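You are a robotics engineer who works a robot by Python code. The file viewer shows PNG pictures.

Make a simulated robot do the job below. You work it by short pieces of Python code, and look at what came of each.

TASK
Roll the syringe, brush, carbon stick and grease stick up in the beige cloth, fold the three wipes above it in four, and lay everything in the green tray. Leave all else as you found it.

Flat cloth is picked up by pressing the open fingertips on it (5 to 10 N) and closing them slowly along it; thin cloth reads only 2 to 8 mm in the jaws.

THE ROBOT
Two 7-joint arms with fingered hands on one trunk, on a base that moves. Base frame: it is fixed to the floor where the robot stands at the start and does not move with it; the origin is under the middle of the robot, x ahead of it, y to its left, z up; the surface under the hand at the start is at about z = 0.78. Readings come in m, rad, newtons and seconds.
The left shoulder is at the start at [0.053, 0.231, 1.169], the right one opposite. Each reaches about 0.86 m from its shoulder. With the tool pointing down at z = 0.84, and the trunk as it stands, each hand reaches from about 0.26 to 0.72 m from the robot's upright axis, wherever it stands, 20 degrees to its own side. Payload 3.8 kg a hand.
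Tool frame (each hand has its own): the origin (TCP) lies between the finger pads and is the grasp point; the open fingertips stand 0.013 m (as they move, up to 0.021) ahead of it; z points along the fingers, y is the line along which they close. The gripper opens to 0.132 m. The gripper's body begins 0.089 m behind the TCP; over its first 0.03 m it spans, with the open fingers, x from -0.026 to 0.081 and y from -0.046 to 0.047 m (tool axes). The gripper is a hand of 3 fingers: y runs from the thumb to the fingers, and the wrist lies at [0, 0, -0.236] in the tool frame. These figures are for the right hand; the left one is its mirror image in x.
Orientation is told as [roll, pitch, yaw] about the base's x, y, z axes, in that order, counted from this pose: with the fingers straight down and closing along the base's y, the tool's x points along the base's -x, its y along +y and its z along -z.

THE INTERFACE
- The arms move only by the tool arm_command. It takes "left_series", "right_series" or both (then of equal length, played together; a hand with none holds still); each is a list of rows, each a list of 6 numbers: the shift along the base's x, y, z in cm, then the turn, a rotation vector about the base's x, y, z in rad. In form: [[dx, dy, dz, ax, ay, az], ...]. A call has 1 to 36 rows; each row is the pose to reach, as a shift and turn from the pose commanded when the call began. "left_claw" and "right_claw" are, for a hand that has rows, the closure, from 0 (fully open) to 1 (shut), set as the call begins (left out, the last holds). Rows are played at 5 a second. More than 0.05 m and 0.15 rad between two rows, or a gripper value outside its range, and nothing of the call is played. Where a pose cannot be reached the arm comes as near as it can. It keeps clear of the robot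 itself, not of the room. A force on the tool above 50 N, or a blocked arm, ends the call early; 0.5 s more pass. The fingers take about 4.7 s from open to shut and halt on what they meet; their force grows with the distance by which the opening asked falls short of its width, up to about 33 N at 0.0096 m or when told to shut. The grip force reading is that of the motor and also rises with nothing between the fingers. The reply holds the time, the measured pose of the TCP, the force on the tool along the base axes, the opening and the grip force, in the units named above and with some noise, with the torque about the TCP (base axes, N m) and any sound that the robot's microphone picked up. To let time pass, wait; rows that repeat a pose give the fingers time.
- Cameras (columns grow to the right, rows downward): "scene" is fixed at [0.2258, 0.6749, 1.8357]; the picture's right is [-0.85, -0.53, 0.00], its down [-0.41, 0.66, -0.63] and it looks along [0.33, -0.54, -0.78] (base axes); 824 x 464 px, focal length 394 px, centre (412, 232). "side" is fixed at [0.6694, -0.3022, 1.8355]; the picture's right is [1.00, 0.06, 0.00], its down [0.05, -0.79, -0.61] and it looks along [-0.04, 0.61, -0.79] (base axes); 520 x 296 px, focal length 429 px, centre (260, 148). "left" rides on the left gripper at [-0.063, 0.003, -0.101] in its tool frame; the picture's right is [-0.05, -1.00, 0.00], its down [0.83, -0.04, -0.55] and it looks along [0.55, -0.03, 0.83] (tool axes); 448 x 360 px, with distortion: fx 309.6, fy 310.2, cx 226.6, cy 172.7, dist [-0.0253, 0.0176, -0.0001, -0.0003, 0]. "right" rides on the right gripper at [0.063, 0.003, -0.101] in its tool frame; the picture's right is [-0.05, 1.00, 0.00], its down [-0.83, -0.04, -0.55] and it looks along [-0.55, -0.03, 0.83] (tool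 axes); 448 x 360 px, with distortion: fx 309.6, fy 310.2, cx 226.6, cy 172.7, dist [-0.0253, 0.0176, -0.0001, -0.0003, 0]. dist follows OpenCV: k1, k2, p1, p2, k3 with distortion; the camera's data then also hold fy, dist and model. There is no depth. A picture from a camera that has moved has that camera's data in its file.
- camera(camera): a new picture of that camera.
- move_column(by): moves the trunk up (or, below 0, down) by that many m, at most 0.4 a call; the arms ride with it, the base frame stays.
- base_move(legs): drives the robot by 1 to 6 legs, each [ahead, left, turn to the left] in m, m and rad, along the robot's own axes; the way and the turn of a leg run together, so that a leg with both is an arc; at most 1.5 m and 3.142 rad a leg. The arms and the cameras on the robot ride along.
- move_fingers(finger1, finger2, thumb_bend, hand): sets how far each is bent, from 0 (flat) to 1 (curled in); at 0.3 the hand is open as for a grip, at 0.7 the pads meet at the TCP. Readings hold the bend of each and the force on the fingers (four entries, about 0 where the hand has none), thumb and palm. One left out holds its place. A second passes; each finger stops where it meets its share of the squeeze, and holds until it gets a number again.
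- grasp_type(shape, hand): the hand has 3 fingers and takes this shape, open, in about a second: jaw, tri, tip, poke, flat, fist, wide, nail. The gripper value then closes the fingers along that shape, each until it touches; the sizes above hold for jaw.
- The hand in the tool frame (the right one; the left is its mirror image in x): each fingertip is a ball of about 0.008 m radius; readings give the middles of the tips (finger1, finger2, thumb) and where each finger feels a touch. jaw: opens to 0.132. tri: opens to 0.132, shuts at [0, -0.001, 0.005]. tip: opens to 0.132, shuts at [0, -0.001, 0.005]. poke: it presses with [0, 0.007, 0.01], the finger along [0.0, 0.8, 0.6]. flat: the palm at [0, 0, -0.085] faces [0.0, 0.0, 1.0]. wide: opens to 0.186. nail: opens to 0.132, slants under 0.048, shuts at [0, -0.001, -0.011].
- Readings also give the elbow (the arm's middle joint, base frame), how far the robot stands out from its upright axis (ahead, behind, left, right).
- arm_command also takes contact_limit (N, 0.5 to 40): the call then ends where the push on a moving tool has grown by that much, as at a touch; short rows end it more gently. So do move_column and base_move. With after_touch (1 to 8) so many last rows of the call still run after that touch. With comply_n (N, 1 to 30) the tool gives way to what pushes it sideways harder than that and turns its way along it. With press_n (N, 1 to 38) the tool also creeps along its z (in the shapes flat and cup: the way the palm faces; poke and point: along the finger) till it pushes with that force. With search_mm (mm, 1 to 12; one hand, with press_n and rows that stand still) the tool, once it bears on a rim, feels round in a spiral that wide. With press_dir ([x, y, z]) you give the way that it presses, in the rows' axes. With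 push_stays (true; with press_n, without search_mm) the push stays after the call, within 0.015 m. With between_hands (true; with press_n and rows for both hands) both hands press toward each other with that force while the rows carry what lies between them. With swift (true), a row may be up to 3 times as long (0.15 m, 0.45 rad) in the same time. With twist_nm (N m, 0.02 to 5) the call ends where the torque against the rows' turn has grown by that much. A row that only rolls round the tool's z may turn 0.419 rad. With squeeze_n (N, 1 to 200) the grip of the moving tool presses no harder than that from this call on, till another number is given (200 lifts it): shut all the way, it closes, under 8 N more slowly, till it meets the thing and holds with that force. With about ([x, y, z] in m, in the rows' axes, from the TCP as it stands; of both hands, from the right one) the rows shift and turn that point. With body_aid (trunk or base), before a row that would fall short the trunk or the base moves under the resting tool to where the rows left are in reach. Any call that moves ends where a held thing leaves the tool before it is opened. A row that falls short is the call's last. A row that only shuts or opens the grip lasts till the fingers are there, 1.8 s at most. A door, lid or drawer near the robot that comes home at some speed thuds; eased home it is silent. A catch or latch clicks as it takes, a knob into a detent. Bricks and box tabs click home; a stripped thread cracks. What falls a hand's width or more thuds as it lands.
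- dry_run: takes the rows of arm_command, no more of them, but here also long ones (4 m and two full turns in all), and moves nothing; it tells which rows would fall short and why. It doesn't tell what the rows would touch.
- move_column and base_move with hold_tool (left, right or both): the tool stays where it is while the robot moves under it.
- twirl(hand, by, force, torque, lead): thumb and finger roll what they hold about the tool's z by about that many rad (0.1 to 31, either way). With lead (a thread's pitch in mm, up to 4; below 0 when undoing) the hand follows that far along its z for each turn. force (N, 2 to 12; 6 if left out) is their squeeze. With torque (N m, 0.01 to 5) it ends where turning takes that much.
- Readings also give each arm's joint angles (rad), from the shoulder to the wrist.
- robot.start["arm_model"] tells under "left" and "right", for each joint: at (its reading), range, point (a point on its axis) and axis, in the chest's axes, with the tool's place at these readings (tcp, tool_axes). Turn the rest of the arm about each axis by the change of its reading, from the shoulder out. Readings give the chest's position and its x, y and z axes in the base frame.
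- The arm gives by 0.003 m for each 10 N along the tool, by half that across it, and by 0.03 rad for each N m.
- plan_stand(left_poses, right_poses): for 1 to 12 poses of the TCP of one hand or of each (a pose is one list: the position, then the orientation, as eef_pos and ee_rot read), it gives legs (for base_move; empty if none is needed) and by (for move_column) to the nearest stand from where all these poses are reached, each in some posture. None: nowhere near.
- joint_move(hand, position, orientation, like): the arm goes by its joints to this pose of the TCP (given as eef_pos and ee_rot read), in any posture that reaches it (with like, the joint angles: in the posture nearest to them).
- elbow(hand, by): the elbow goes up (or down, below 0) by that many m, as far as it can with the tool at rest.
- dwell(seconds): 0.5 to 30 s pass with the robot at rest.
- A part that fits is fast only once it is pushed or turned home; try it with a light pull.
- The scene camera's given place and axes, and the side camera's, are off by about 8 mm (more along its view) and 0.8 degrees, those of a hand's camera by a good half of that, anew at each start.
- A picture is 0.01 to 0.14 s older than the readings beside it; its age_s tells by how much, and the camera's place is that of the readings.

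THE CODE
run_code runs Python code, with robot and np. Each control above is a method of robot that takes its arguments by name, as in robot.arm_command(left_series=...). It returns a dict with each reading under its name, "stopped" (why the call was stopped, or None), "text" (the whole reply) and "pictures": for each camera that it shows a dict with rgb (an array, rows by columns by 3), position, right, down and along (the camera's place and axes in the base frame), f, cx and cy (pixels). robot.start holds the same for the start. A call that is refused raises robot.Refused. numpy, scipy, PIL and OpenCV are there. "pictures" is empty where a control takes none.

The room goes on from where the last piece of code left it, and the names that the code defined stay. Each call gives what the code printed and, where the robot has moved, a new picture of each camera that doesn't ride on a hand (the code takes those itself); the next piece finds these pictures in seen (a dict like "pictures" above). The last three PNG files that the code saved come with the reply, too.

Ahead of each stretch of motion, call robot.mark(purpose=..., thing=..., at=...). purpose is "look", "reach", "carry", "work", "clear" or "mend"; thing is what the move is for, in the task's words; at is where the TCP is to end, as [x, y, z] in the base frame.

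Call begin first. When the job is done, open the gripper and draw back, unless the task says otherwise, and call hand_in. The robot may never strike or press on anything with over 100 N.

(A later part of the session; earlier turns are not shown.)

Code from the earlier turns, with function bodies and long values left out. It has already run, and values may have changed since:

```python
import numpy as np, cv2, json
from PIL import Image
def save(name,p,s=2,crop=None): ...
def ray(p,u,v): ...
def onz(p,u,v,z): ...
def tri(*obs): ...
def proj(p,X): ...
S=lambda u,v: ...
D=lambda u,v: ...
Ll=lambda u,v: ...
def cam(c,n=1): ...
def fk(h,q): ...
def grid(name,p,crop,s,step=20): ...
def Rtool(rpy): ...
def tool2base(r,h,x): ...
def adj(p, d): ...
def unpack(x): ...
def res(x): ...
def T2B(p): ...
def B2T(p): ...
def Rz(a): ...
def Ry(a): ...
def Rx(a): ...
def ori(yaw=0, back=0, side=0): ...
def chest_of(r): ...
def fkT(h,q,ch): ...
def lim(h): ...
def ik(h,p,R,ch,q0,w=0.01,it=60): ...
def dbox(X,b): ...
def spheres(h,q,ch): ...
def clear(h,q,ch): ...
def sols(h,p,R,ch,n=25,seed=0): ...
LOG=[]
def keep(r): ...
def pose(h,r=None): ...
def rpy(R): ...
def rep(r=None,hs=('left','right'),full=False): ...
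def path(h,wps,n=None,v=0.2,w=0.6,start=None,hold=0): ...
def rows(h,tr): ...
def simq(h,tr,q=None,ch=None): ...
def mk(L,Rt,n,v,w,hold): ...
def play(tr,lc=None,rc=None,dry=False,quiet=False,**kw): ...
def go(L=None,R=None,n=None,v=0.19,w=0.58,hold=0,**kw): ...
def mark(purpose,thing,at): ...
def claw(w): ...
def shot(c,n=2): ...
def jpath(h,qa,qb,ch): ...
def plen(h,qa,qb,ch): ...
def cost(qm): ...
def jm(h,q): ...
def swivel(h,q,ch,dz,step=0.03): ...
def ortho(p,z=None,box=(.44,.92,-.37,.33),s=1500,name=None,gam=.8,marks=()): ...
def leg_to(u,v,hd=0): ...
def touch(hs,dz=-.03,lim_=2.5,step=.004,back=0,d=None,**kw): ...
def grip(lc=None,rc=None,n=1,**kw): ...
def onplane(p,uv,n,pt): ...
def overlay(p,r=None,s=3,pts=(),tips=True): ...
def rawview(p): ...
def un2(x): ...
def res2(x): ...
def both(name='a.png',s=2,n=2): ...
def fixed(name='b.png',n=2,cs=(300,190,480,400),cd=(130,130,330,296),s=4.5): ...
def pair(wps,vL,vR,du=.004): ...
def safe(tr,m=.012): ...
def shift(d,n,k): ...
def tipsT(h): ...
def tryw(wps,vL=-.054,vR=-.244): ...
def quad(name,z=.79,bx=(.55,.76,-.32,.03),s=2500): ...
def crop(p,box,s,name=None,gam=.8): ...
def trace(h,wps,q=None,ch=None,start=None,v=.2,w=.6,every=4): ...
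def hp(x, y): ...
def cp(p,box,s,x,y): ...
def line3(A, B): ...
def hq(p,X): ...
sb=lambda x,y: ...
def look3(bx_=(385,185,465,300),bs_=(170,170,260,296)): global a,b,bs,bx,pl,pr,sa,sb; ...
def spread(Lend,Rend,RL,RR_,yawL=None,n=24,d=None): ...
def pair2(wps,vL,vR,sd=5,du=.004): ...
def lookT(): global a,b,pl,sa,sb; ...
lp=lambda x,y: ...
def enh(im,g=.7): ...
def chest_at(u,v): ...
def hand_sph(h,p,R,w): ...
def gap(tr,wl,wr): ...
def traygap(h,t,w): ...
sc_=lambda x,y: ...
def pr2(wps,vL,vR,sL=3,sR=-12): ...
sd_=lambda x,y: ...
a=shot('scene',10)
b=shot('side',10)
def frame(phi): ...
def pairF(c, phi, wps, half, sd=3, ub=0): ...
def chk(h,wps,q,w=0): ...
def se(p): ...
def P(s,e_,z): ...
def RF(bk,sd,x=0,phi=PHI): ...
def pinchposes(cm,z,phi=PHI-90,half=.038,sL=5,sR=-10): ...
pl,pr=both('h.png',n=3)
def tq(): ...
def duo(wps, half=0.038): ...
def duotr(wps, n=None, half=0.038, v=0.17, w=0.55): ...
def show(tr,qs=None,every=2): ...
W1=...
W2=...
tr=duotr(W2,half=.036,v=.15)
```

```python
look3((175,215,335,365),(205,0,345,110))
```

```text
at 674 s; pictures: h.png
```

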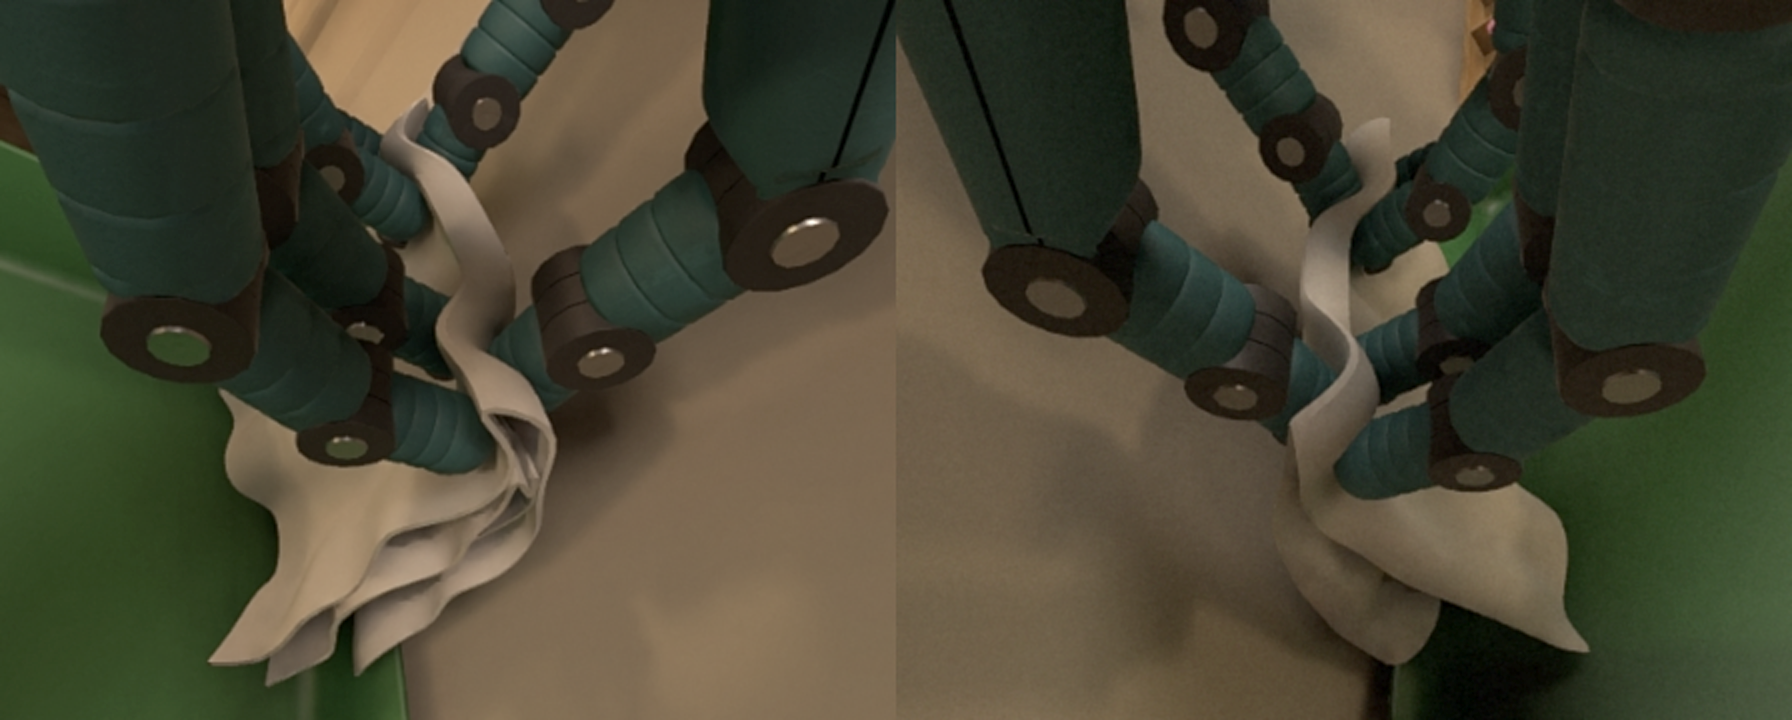

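```python
bs=(262,0,342,70);B=crop(b,bs,12);bx=(170,260,250,340);A=crop(a,bx,10.5)
Image.fromarray((255*(np.hstack([A[:840],B[:840]])/255.)**.75).astype(np.uint8)).save('a.png')
for o in[hp(208,662),hp(268,686),hp(358,674),hp(1588,652),hp(1400,664),hp(228,450),hp(1560,520)]:
    print([onz(*o,z).round(3).tolist() for z in(1.18,1.195,1.21)])
```

```text
[[0.853, 0.163, 1.18], [0.847, 0.158, 1.195], [0.841, 0.153, 1.21]]
[[0.871, 0.157, 1.18], [0.864, 0.153, 1.195], [0.856, 0.149, 1.21]]
[[0.902, 0.162, 1.18], [0.892, 0.157, 1.195], [0.882, 0.152, 1.21]]
[[0.851, 0.267, 1.18], [0.846, 0.272, 1.195], [0.84, 0.278, 1.21]]
[[0.917, 0.267, 1.18], [0.906, 0.272, 1.195], [0.895, 0.278, 1.21]]
[[0.855, 0.234, 1.18], [0.849, 0.223, 1.195], [0.843, 0.212, 1.21]]
[[0.857, 0.224, 1.18], [0.851, 0.233, 1.195], [0.845, 0.242, 1.21]]
at 674 s; pictures: a.png
```

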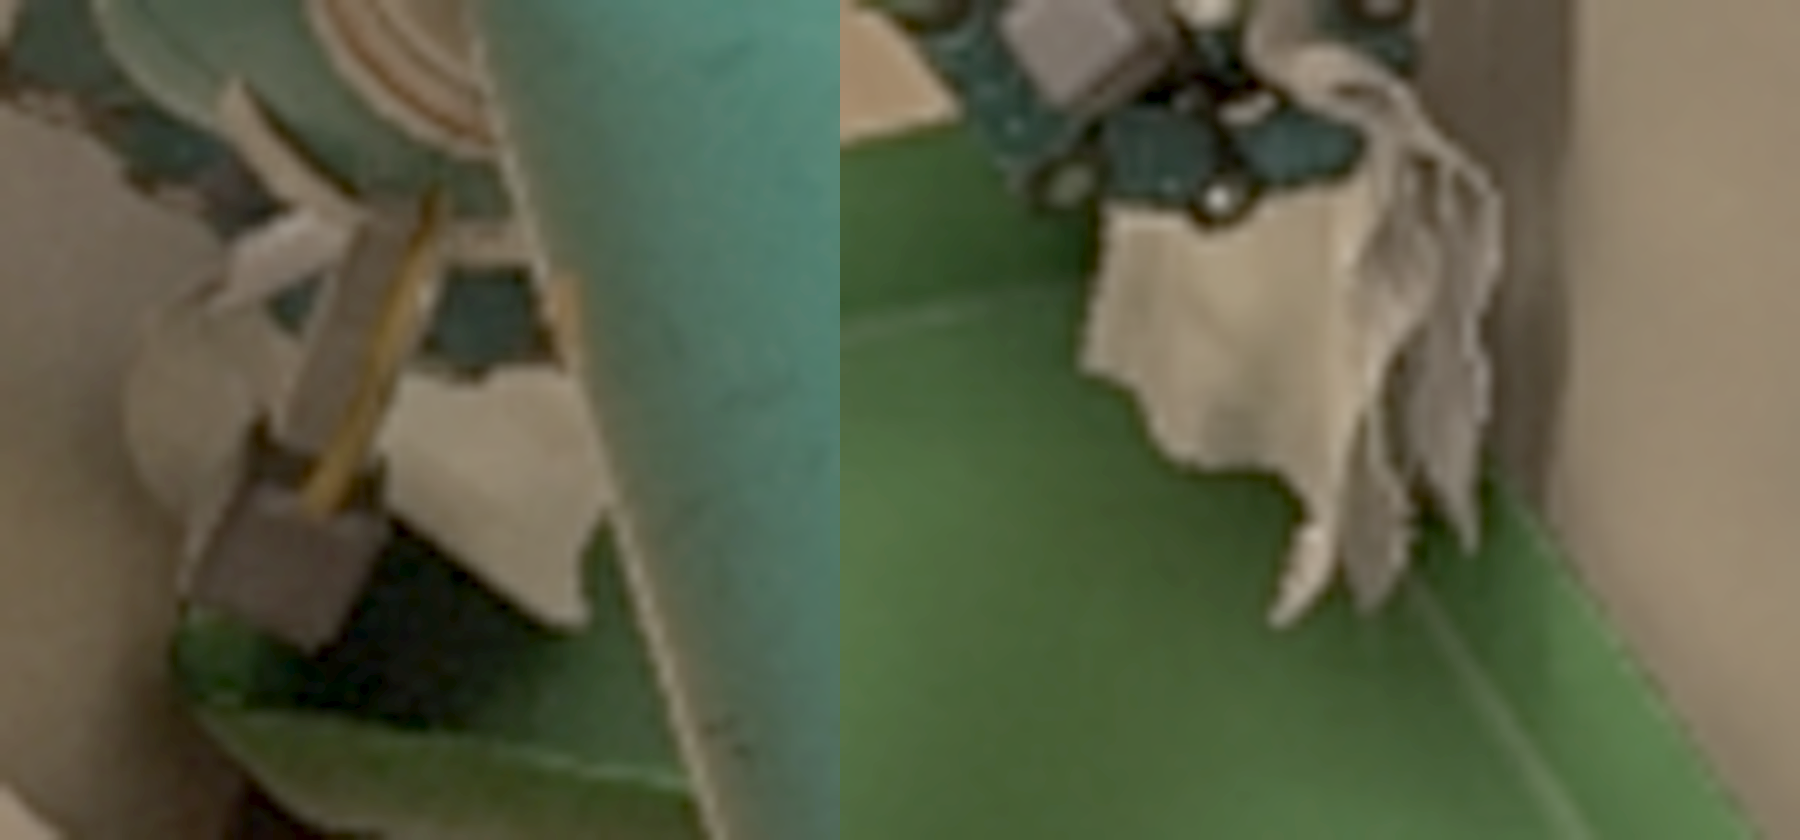

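```python
sB=lambda x,y: cp(b,bs,12,x-840,y);sA=lambda x,y: cp(a,bx,10.5,x,y)
print('near R',tri(hp(208,662),sB(1275,628)));print('mid R',tri(hp(268,686),sB(1370,612)));print('far R',tri(hp(358,674),sB(1472,552)))
print('near L',tri(hp(1588,652),sA(585,628)),tri(hp(1588,652),sB(1082,368)))
print('far L rim',onz(*hp(1400,664),1.222),onz(*hp(1395,700),1.218),onz(*hp(405,700),1.218))
```

```text
near R (array([0.8509, 0.1611, 1.1864]), [1.4057421562676858e-05, 1.4057421562823611e-05])
mid R (array([0.8668, 0.1543, 1.1907]), [0.0006665397775812279, 0.0006665397775806904])
far R (array([0.8889, 0.1555, 1.199 ]), [0.0005144904406681206, 0.000514490440668384])
near L (array([0.8605, 0.2597, 1.1559]), [0.0009705166102574276, 0.0009705166102574323]) (array([0.8535, 0.2648, 1.1728]), [0.0004968237848136938, 0.0004968237848139095])
far L rim [0.8859 0.2818 1.222 ] [0.8894 0.2895 1.218 ] [0.8905 0.1437 1.218 ]
at 674 s; pictures: none, as the robot has not moved
```

```python
tr=duotr([(.832,.218,1.295,0,40,9,-9),(.838,.218,1.289,0,40,9,-9),(.869,.218,1.288,0,41,9,-9)],n=9,half=.036)
print(gap(tr,0,0),traygap('left',tr['left'],0),traygap('right',tr['right'],0))
if safe(tr):
    mark('carry','white wipe',tr['right'][-1][0]);play(tr)
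```

```text
(np.float64(0.008), 8) 0.014 0.014
  sim left 9 (array([ 2.35,  0.92, -1.26,  1.22,  1.51, -1.46, -2.21]), array([0.54, 0.48, 1.33]), (0.057, 'wall'), np.float64(0.0002))
  sim right 9 (array([ 2.42,  0.55, -1.27,  0.92,  1.45, -1.46, -2.16]), array([ 0.55, -0.06,  1.33]), (0.057, 'wall'), np.float64(0.0002))
t 676.0 stopped None 
  left [0.8693 0.2551 1.2874] z [ 0.66 -0.12 -0.74] y [-0.75 -0.1  -0.65] F [-0.7 -0.7  0.1] w 0.0 gf 20.4 ff [0.0, 0.1, 0.0, 0.1, 0.1, 0.1] 
     q [ 2.34  0.92 -1.24  1.22  1.5  -1.46 -2.22] elb [0.54 0.48 1.32] (0.056, 'wall')
  right [0.8692 0.1819 1.2881] z [ 0.66  0.11 -0.75] y [-0.75  0.11 -0.65] F [ 0.5  1.3 -2.1] w 0.0 gf 19.7 ff [0.0, 0.0, 0.1, 0.1, 0.0, 0.0] 
     q [ 2.42  0.55 -1.25  0.92  1.44 -1.47 -2.15] elb [ 0.55 -0.06  1.33] (0.057, 'wall')
  >> left joints allow a turn about the tool's z of: [0.698, -5.236] | right joints allow a turn about the tool's z of: [5.236, -0.698]
at 676 s; pictures: scene, side
```

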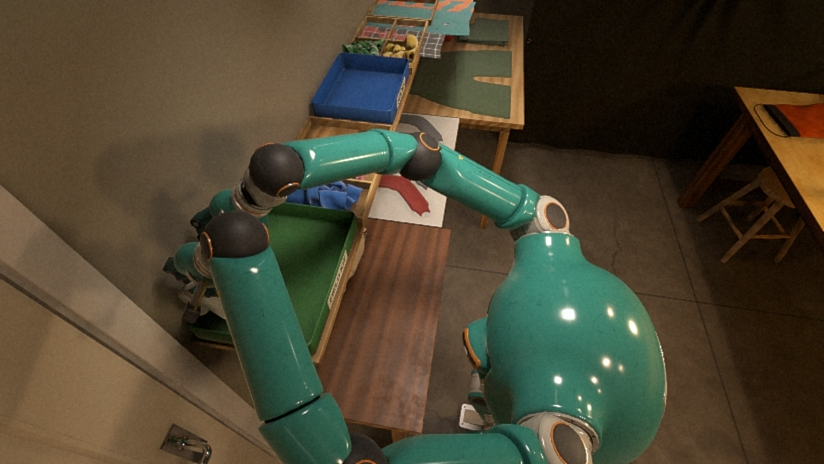

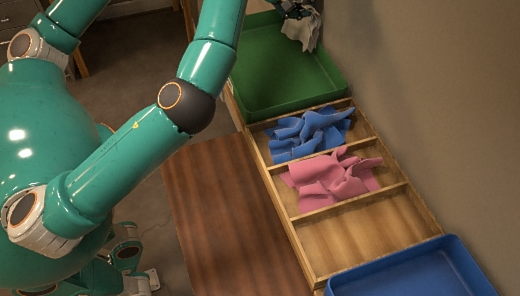

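```python
def lookW(bx_=(170,260,250,340),bs_=(262,0,342,70),kb=12):
    global pl,pr,a,b,sA,sB
    pl,pr=both('h.png',n=3);a=shot('scene',4);b=shot('side',4)
    B=crop(b,bs_,kb);ka=B.shape[0]/(bx_[3]-bx_[1]);A=crop(a,bx_,ka);n=min(len(A),len(B));w=A.shape[1]
    Image.fromarray((255*(np.hstack([A[:n],B[:n]])/255.)**.75).astype(np.uint8)).save('a.png')
    sB=lambda x,y: cp(b,bs_,kb,x-w,y);sA=lambda x,y: cp(a,bx_,ka,x,y)
lookW()
```

```text
at 676 s; pictures: h.png, a.png
```

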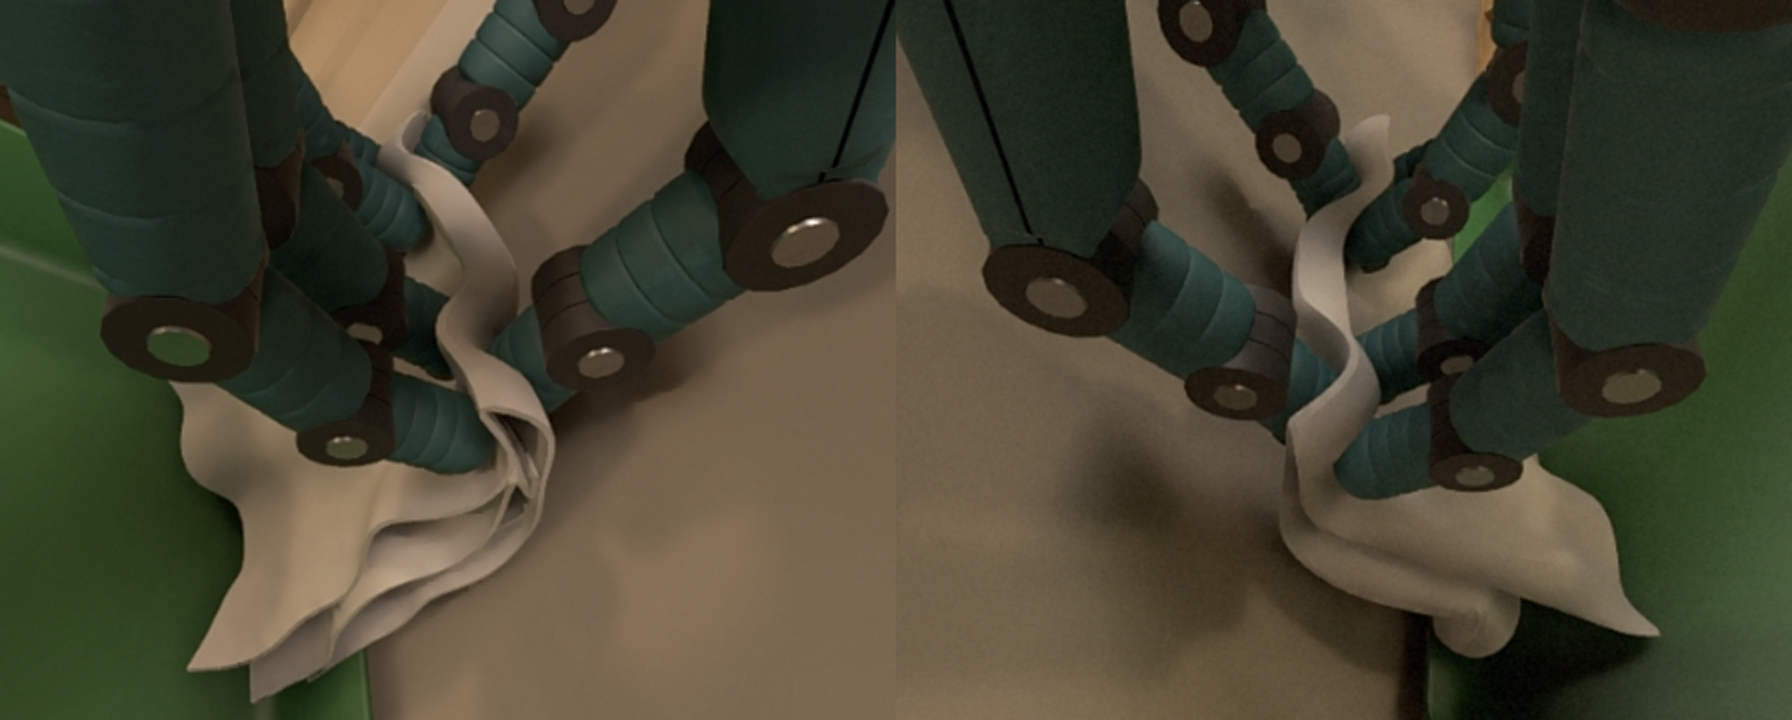

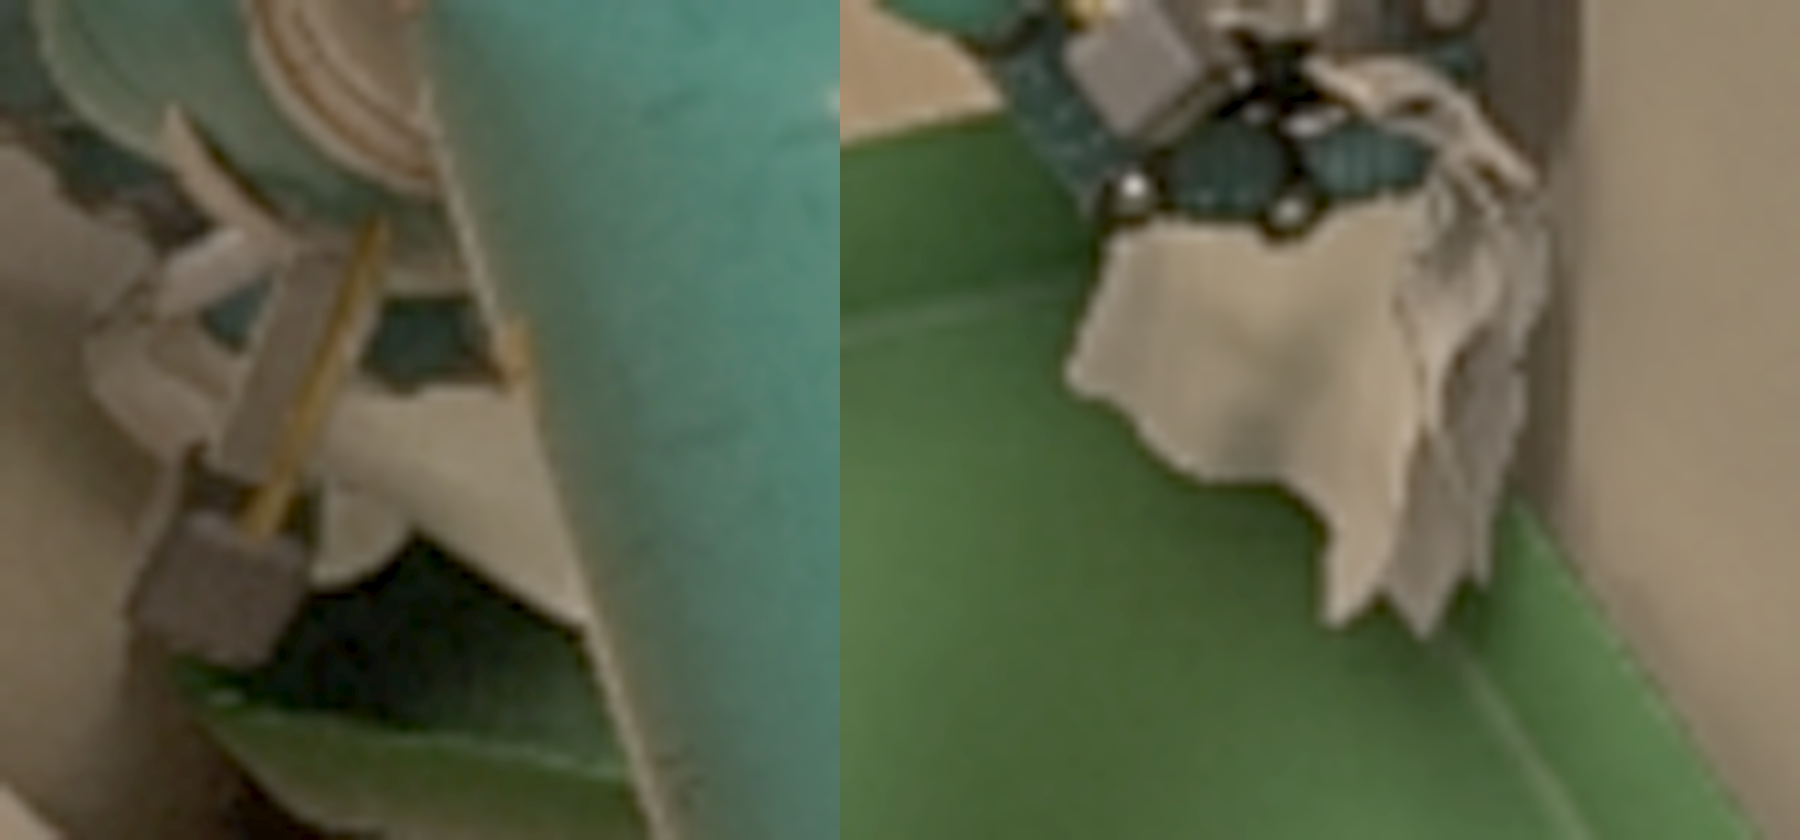

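```python
V=.218
WT=[(.845,V,1.277,0,40,9,-9),(.815,V,1.256,0,37,9,-9),(.787,V,1.23,0,33,9,-9),(.766,V,1.207,0,30,9,-9),(.757,V,1.193,0,28,9,-9)]
tr=duotr(WT,n=14,half=.036)
print(gap(tr,0,0),traygap('left',tr['left'],0),traygap('right',tr['right'],0))
for w_ in(.024,.03,.036):
    print(w_,[traygap('left',duo([x],.036)[0],w_) for x in[(.757,V,1.193,0,28,9,-9),(.759,V,1.198,0,28,9,-9),(.757,V,1.208,0,28,9,-9),(.751,V,1.222,0,28,9,-9),(.735,V,1.245,0,28,9,-9)]])
if safe(tr) and traygap('left',tr['left'],0)>.004:
    mark('carry','white wipe',tr['right'][-1][0]);play(tr)
```

```text
(np.float64(0.008), 2) 0.008 0.008
0.024 [0.003, 0.006, 0.006, 0.006, 0.019]
0.03 [0.002, 0.005, 0.005, 0.005, 0.017]
0.036 [0.001, 0.004, 0.003, 0.003, 0.015]
  sim left 14 (array([ 2.24,  1.1 , -1.21,  1.72,  1.67, -1.54, -1.94]), array([0.52, 0.54, 1.3 ]), (0.024, 'tray'), np.float64(0.0002))
  sim right 14 (array([ 2.3 ,  0.73, -1.2 ,  1.49,  1.59, -1.57, -1.8 ]), array([ 0.56, -0.12,  1.31]), (0.024, 'tray'), np.float64(0.0001))
t 679.2 stopped None 
  left [0.757  0.2541 1.1931] z [ 0.47 -0.14 -0.87] y [-0.88 -0.08 -0.47] F [-0.1 -0.8  0.3] w 0.0 gf 20.1 ff [0.1, 0.1, 0.0, 0.1, 0.0, 0.0] 
     q [ 2.23  1.1  -1.21  1.72  1.66 -1.54 -1.93] elb [0.52 0.54 1.3 ] (0.024, 'tray')
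  right [0.7568 0.1819 1.193 ] z [ 0.47  0.14 -0.87] y [-0.88  0.07 -0.47] F [ 0.3  1.1 -1.4] w 0.0 gf 19.7 ff [0.1, 0.0, 0.1, 0.1, 0.1, 0.1] 
     q [ 2.3   0.74 -1.21  1.5   1.59 -1.56 -1.8 ] elb [ 0.56 -0.12  1.31] (0.024, 'tray')
  >> left joints allow a turn about the tool's z of: [1.047, -4.887] | right joints allow a turn about the tool's z of: [4.712, -1.047]
at 679 s; pictures: scene, side
```

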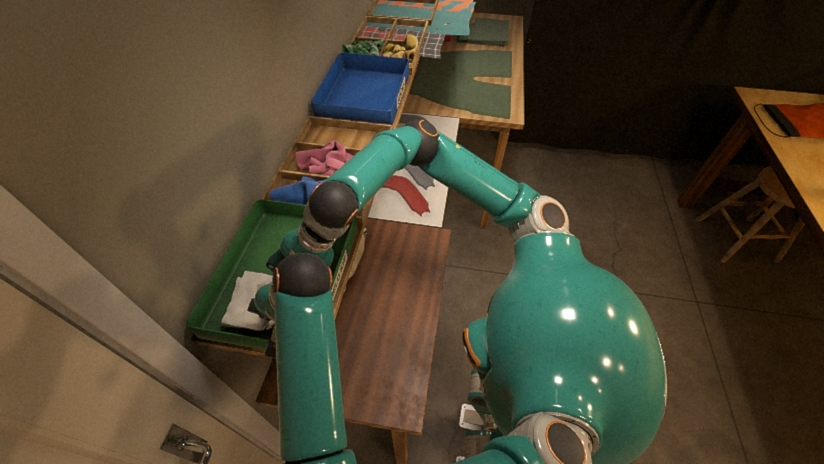

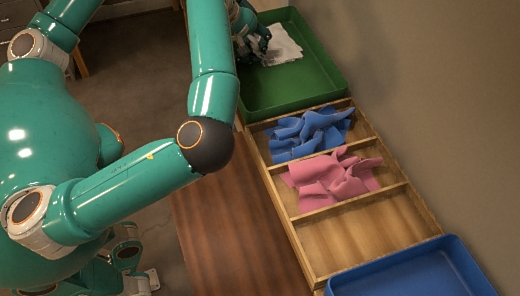

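```python
lookW((175,245,295,365),(215,0,335,90),9)
```

```text
at 679 s; pictures: h.png, a.png
```

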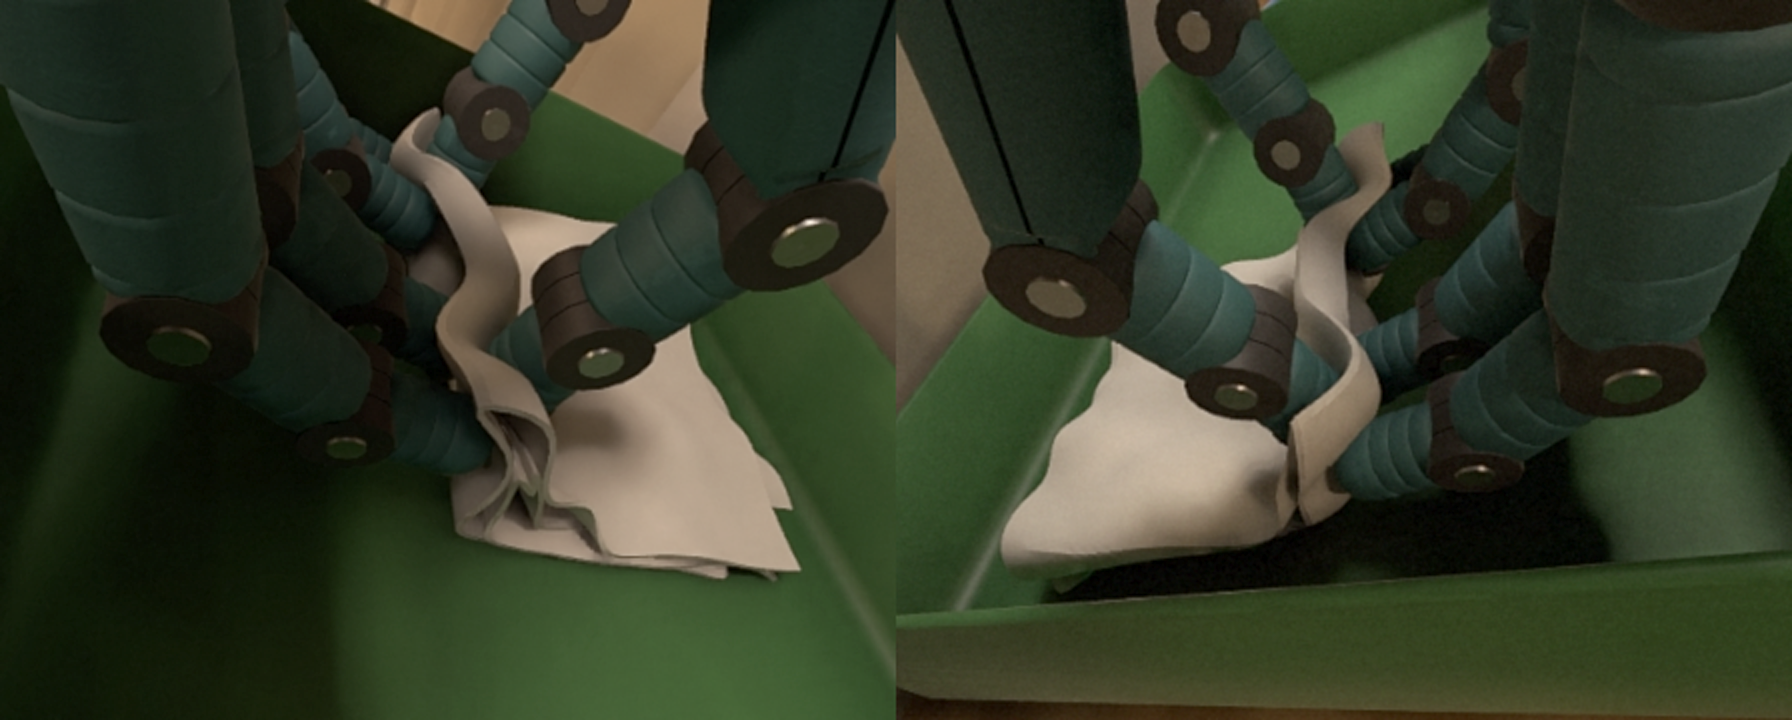

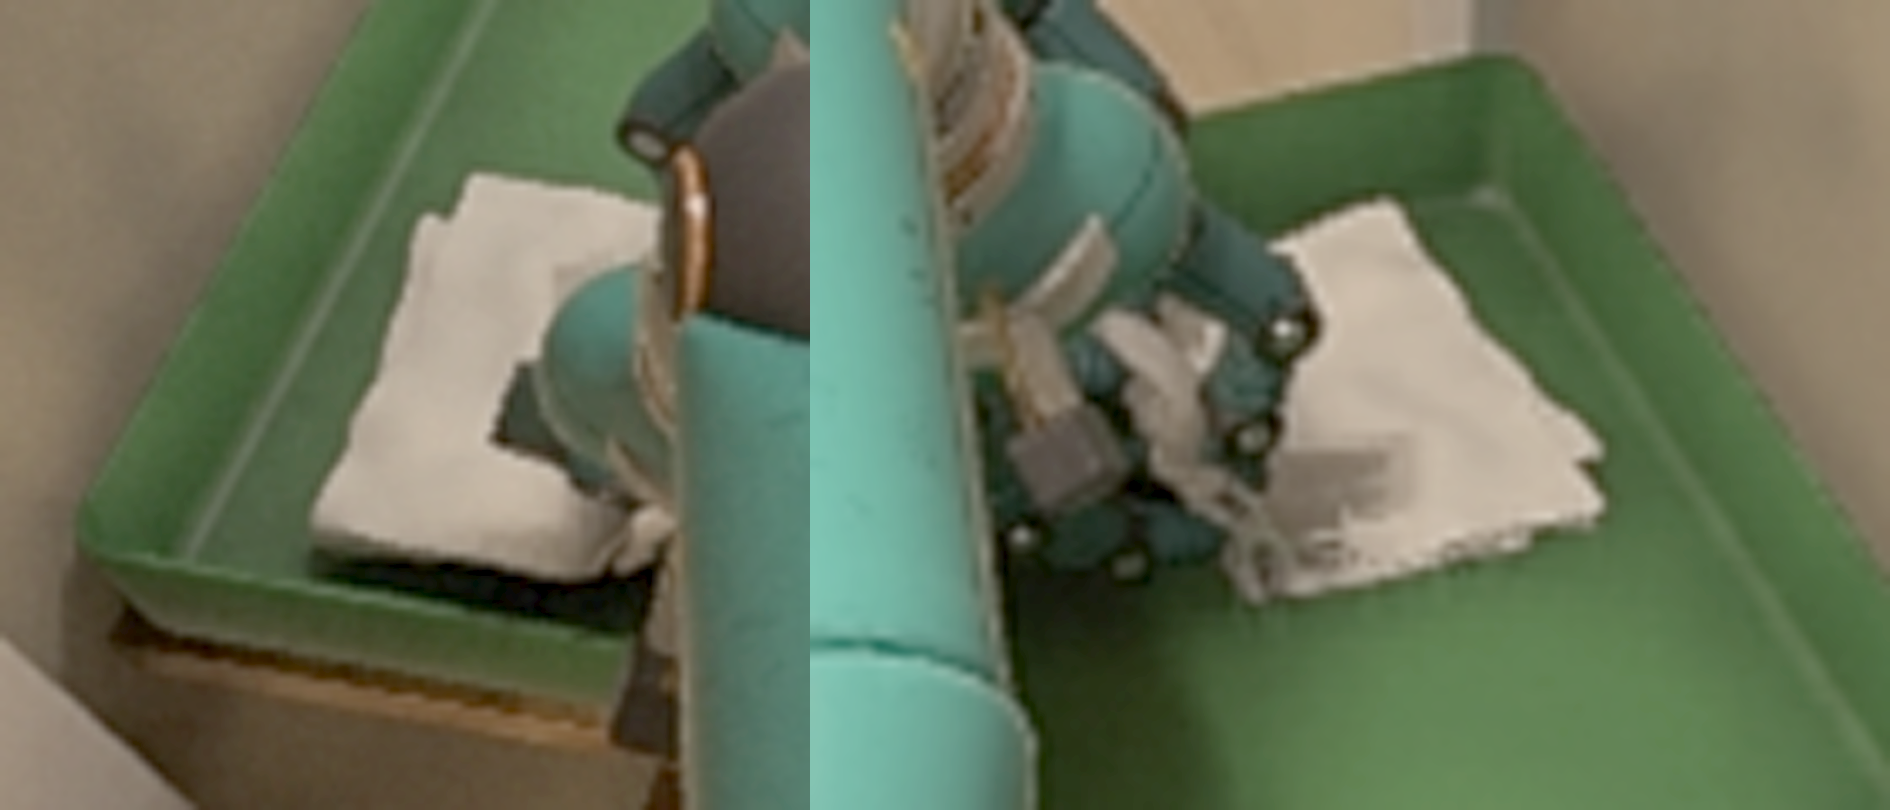

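```python
def releaseW(V,dz=0,w_=.034):
    t1=duotr([(.761,V,1.199+dz,0,28,9,-9)],n=5,half=.036)
    WR=[(.761,V,1.199+dz,0,28,9,-9),(.76,V,1.21+dz*.7,0,28,9,-9),(.754,V,1.225+dz*.4,0,28,9,-9),(.736,V,1.248,0,28,9,-9),(.71,V,1.28,0,25,9,-9,.045)]
    t2=duotr(WR,n=10,half=.036)
    tr={h:t1[h]+t2[h][2:] for h in t1}
    return tr
tr=releaseW(V);print([p.round(3).tolist() for p,R in tr['left']]);print(gap(tr,.034,.034),traygap('left',tr['left'][3:],.034),traygap('left',tr['left'][:3],.02))
if safe(tr) and traygap('left',tr['left'][3:],.034)>.002:
    mark('clear','white wipe',tr['right'][-1][0]);play(tr,lc=claw(.034),rc=claw(.034))
```

```text
[[0.757, 0.254, 1.194], [0.758, 0.254, 1.195], [0.76, 0.254, 1.197], [0.761, 0.254, 1.198], [0.761, 0.254, 1.199], [0.757, 0.254, 1.219], [0.751, 0.254, 1.23], [0.743, 0.254, 1.239], [0.735, 0.254, 1.249], [0.728, 0.255, 1.259], [0.72, 0.258, 1.268], [0.713, 0.262, 1.277], [0.71, 0.263, 1.28]]
(np.float64(0.013), 4) 0.006 0.004
  sim left 13 (array([ 2.39,  1.1 , -1.14,  1.59,  1.83, -1.74, -1.98]), array([0.5 , 0.53, 1.34]), (0.026, 'tray'), np.float64(0.0002))
  sim right 13 (array([ 2.45,  0.73, -1.14,  1.37,  1.74, -1.74, -1.86]), array([ 0.53, -0.11,  1.35]), (0.026, 'tray'), np.float64(0.0002))
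t 682.4 stopped None 
  left [0.7097 0.2629 1.28  ] z [ 0.42 -0.15 -0.89] y [-0.91 -0.07 -0.42] F [-0.4  0.2  0. ] w 0.0345 gf 0.0 ff [0.0, 0.0, 0.1, 0.0, 0.0, 0.0] 
     q [ 2.4   1.1  -1.14  1.59  1.83 -1.74 -1.98] elb [0.5  0.53 1.34] (0.113, 'tray')
  right [0.7111 0.1725 1.28  ] z [ 0.42  0.14 -0.9 ] y [-0.91  0.06 -0.42] F [ 0.7 -0.2 -1.4] w 0.0336 gf 0.0 ff [0.0, 0.0, 0.0, 0.0, 0.1, 0.0] 
     q [ 2.46  0.74 -1.15  1.36  1.75 -1.74 -1.86] elb [ 0.53 -0.11  1.35] (0.114, 'tray')
  >> left joints allow a turn about the tool's z of: [1.047, -5.061] | right joints allow a turn about the tool's z of: [5.061, -1.047]
at 682 s; pictures: scene, side
```

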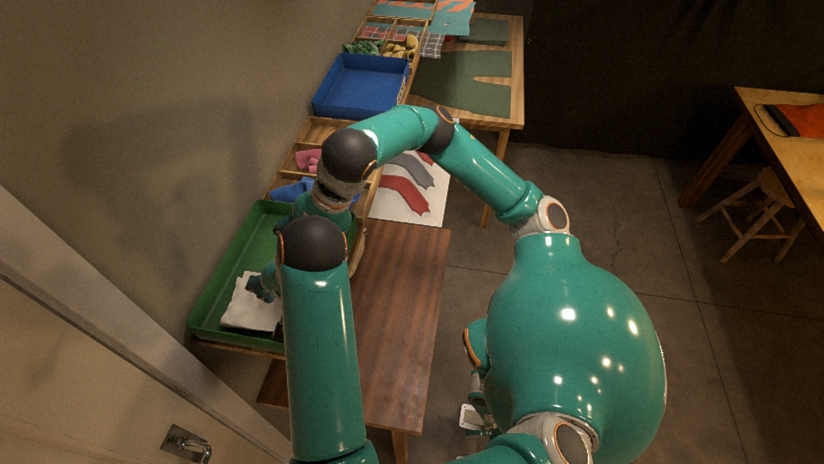

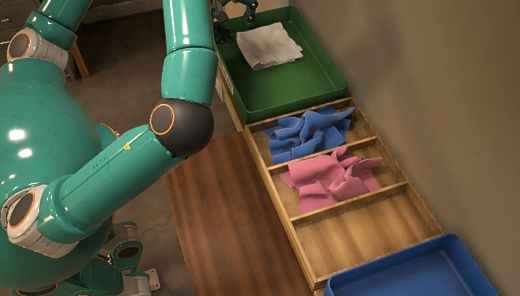

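```python
lookW((175,245,295,365),(215,0,335,90),9)
```

```text
at 682 s; pictures: h.png, a.png
```

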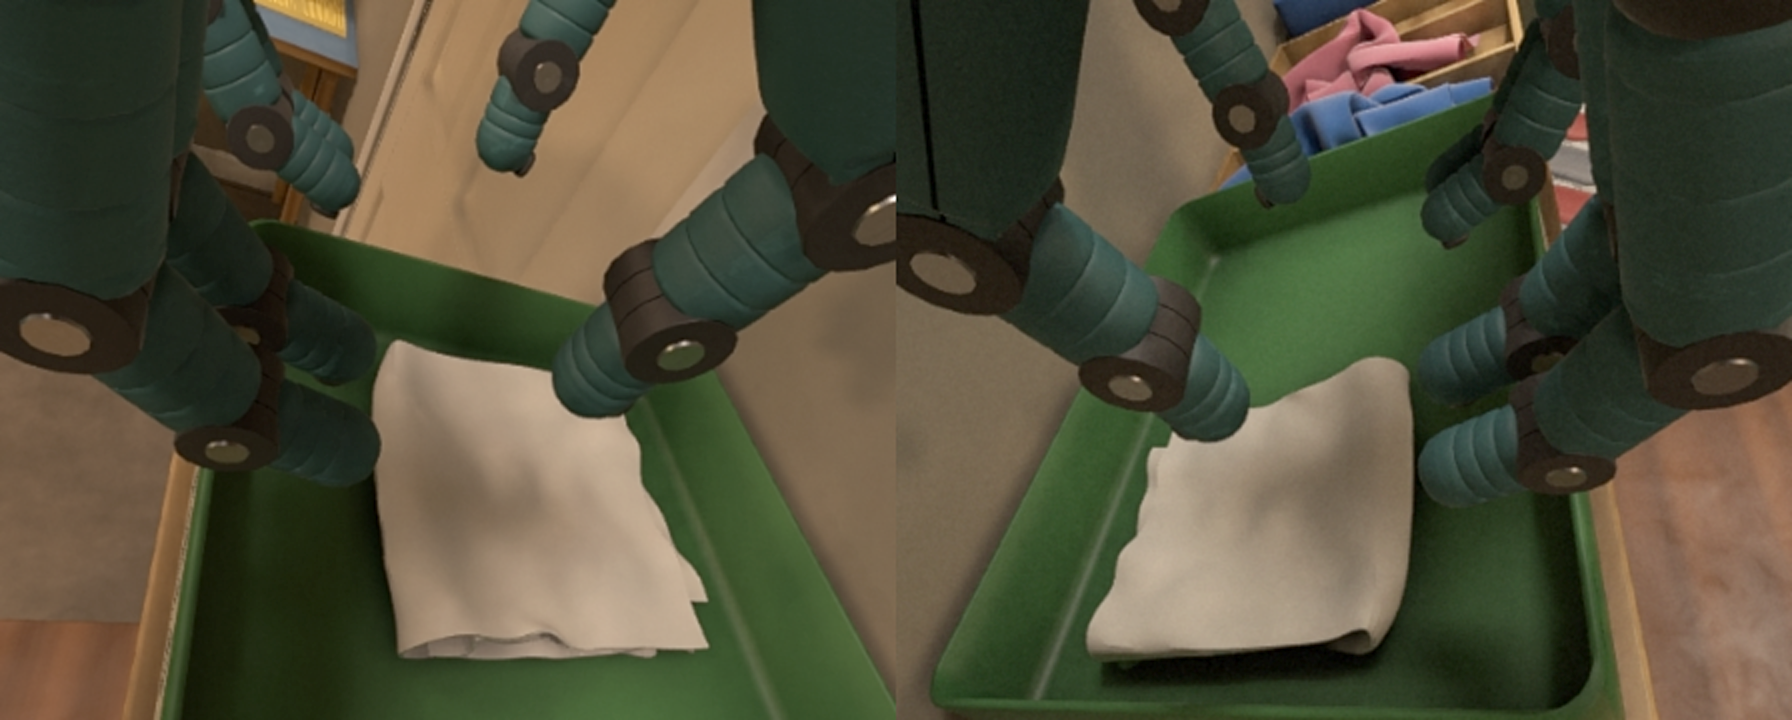

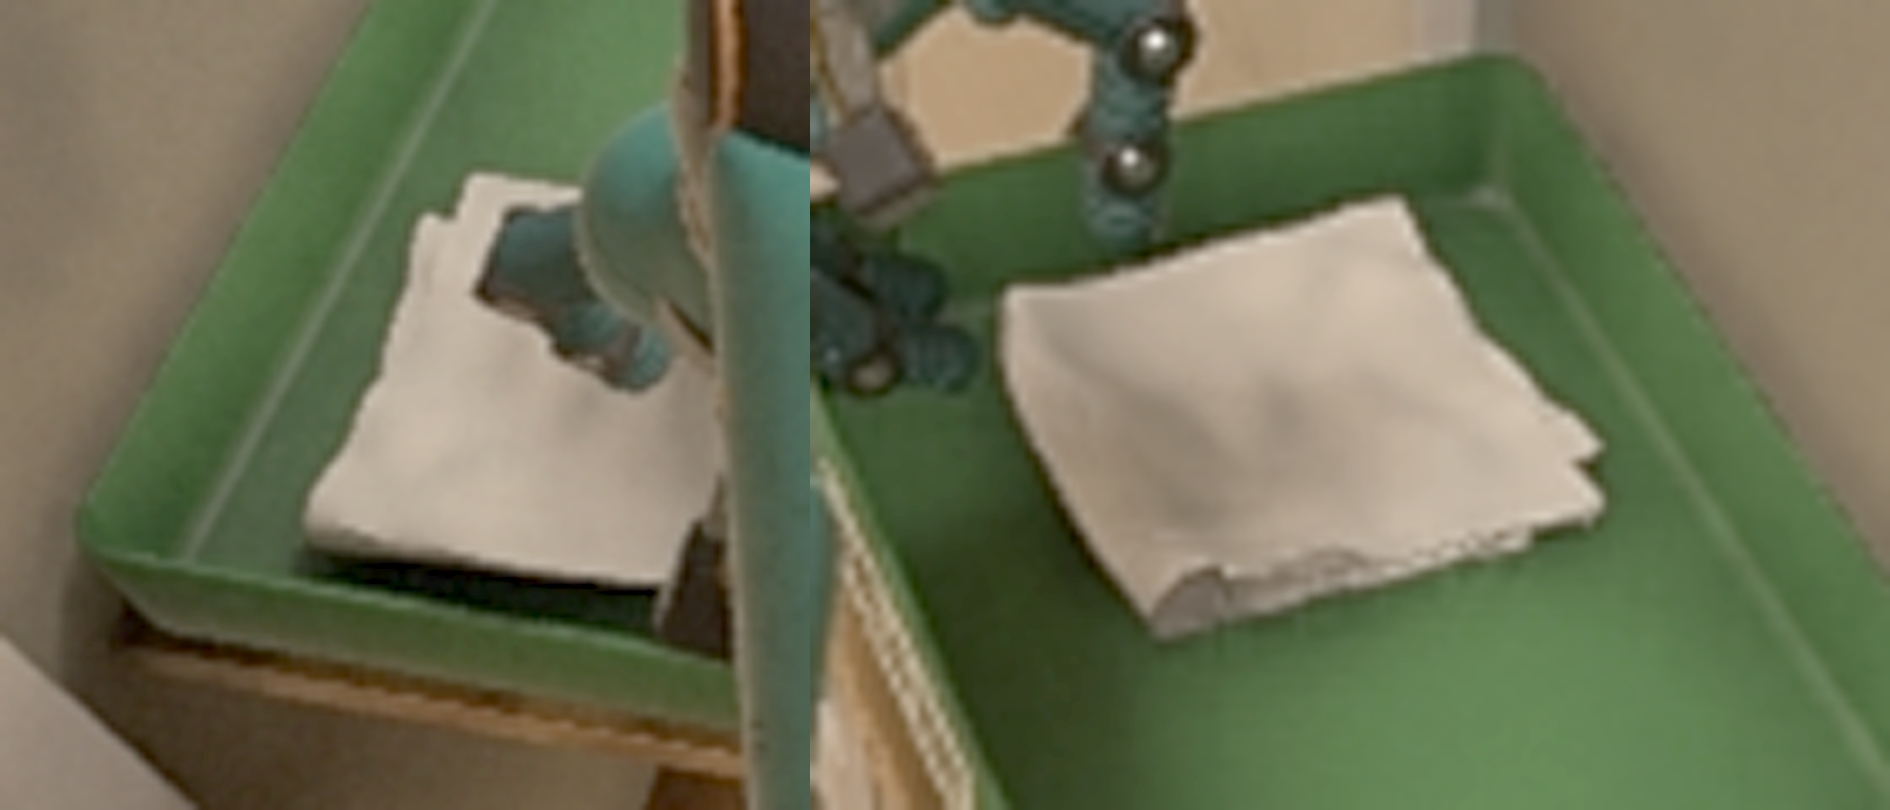

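```python
print('near R',tri(hp(400,656),sB(1160,638)));print('far R',tri(hp(708,648),sB(1605,505)));print('far L',tri(hp(1090,645),sB(1403,200)));print('near L',tri(hp(1372,640),sB(1008,292)))
b=shot('side',8);bs=(255,90,395,225);B=crop(b,bs,10)
Image.fromarray((255*(B/255.)**.85).astype(np.uint8)).save('a.png');sB=lambda x,y: cp(b,bs,10,x,y)
print(len(LOG),[ (i,p['cam']) for i,p in enumerate(LOG) if p['cam']=='right' and p['position'][2]>1.25])
```

```text
near R (array([0.7404, 0.1576, 1.166 ]), [0.00037405711525241407, 0.00037405711525244074])
far R (array([0.8637, 0.1579, 1.1753]), [0.0009970774903728748, 0.0009970774903728433])
far L (array([0.8525, 0.2763, 1.1882]), [0.0015541962361978435, 0.0015541962361976312])
near L (array([0.7388, 0.2767, 1.1874]), [0.0011722575218476206, 0.0011722575218479248])
470 [(217, 'right'), (218, 'right'), (219, 'right'), (220, 'right'), (221, 'right'), (345, 'right'), (349, 'right'), (351, 'right'), (353, 'right'), (359, 'right'), (363, 'right'), (367, 'right'), (371, 'right'), (373, 'right'), (375, 'right'), (378, 'right'), (380, 'right'), (383, 'right'), (385, 'right'), (389, 'right'), (391, 'right'), (396, 'right'), (454, 'right'), (458, 'right'), (462, 'right'), (466, 'right')]
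at 682 s; pictures: a.png
```

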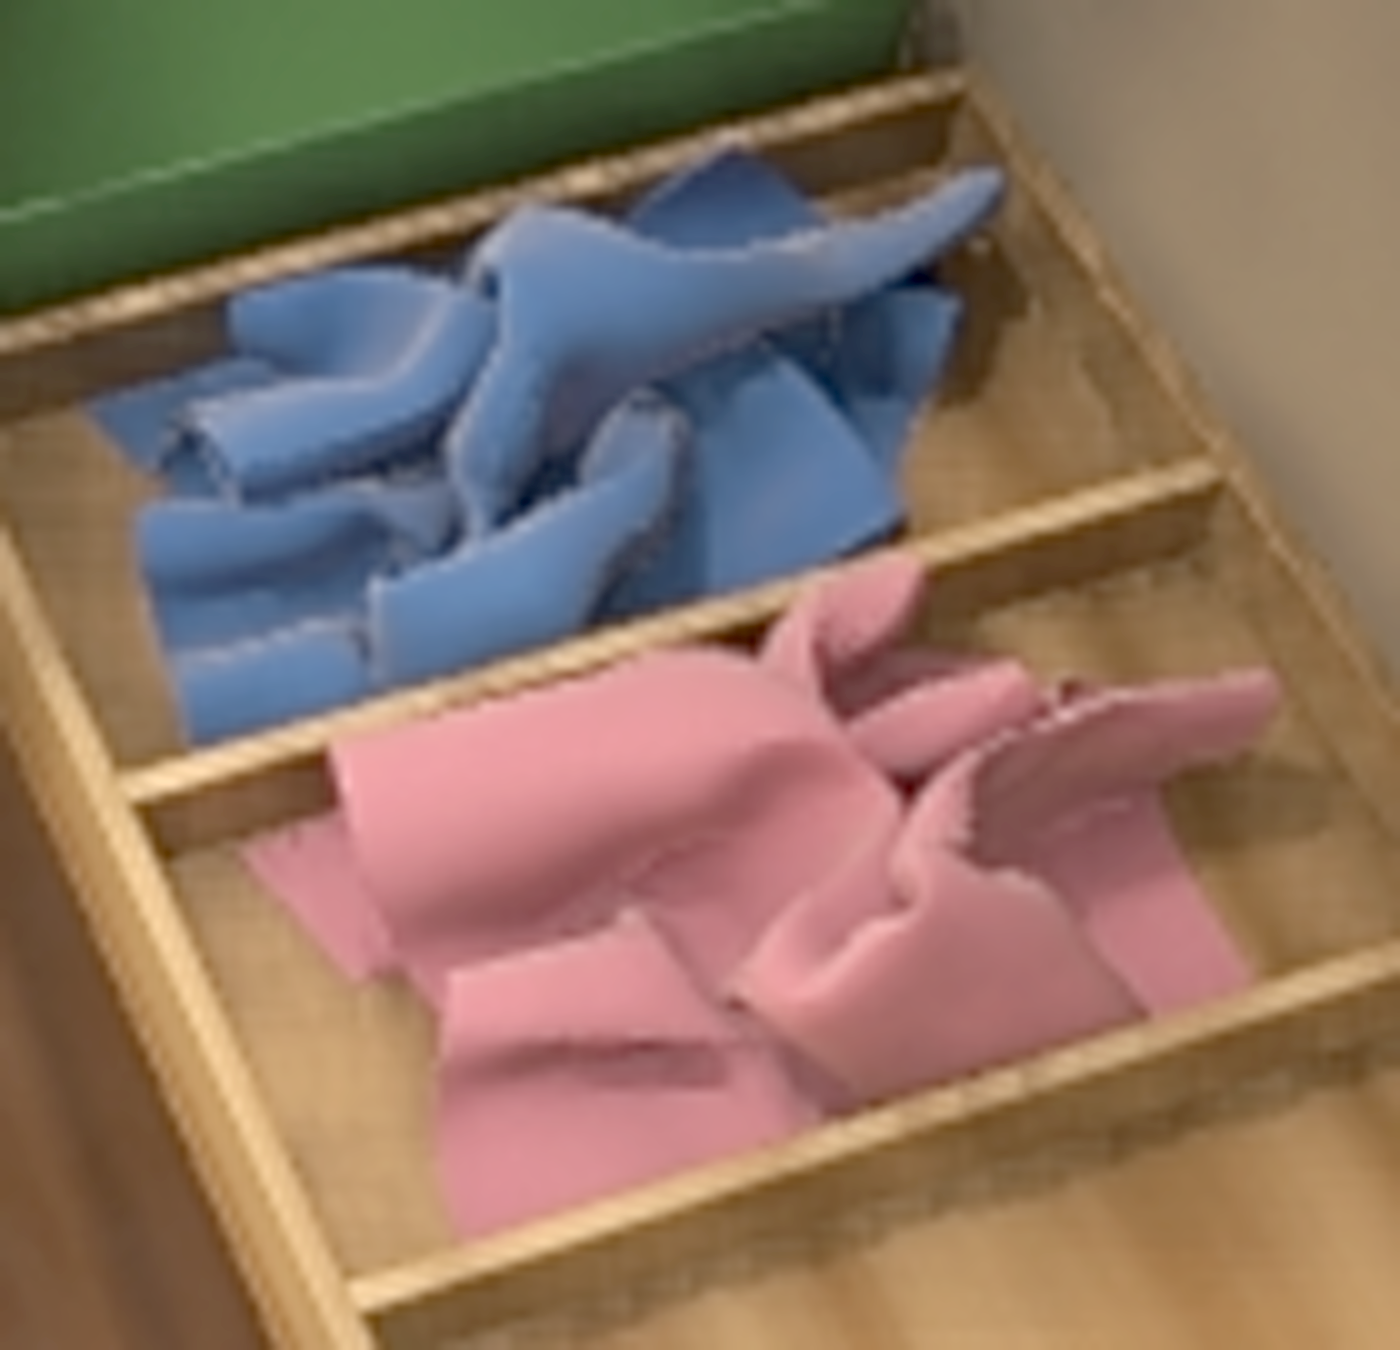

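```python
ims=[]
for i in(217,218,219,221):
    p=LOG[i];print(i,p['position'].round(3),p['along'].round(2));ims.append(cv2.resize(p['rgb'],None,fx=2,fy=2,interpolation=cv2.INTER_CUBIC))
Image.fromarray(np.vstack([np.hstack(ims[:2]),np.hstack(ims[2:])])).save('h.png')
print([ (i,p['cam'],p['position'].round(2).tolist()) for i,p in enumerate(LOG) if p['cam']=='left' and p['position'][2]>1.25 and p['position'][1]<0.1])
```

```text
217 [ 0.68 -0.37  1.37] [ 0.08  0.55 -0.83]
218 [ 0.708 -0.376  1.293] [ 0.03  0.54 -0.84]
219 [ 0.707 -0.376  1.279] [ 0.04  0.54 -0.84]
221 [ 0.702 -0.363  1.353] [ 0.07  0.54 -0.84]
[(251, 'left', [0.47, -0.06, 1.25]), (255, 'left', [0.47, -0.06, 1.25]), (261, 'left', [0.5, -0.11, 1.26]), (265, 'left', [0.5, -0.11, 1.26]), (269, 'left', [0.5, -0.11, 1.26])]
at 682 s; pictures: h.png
```

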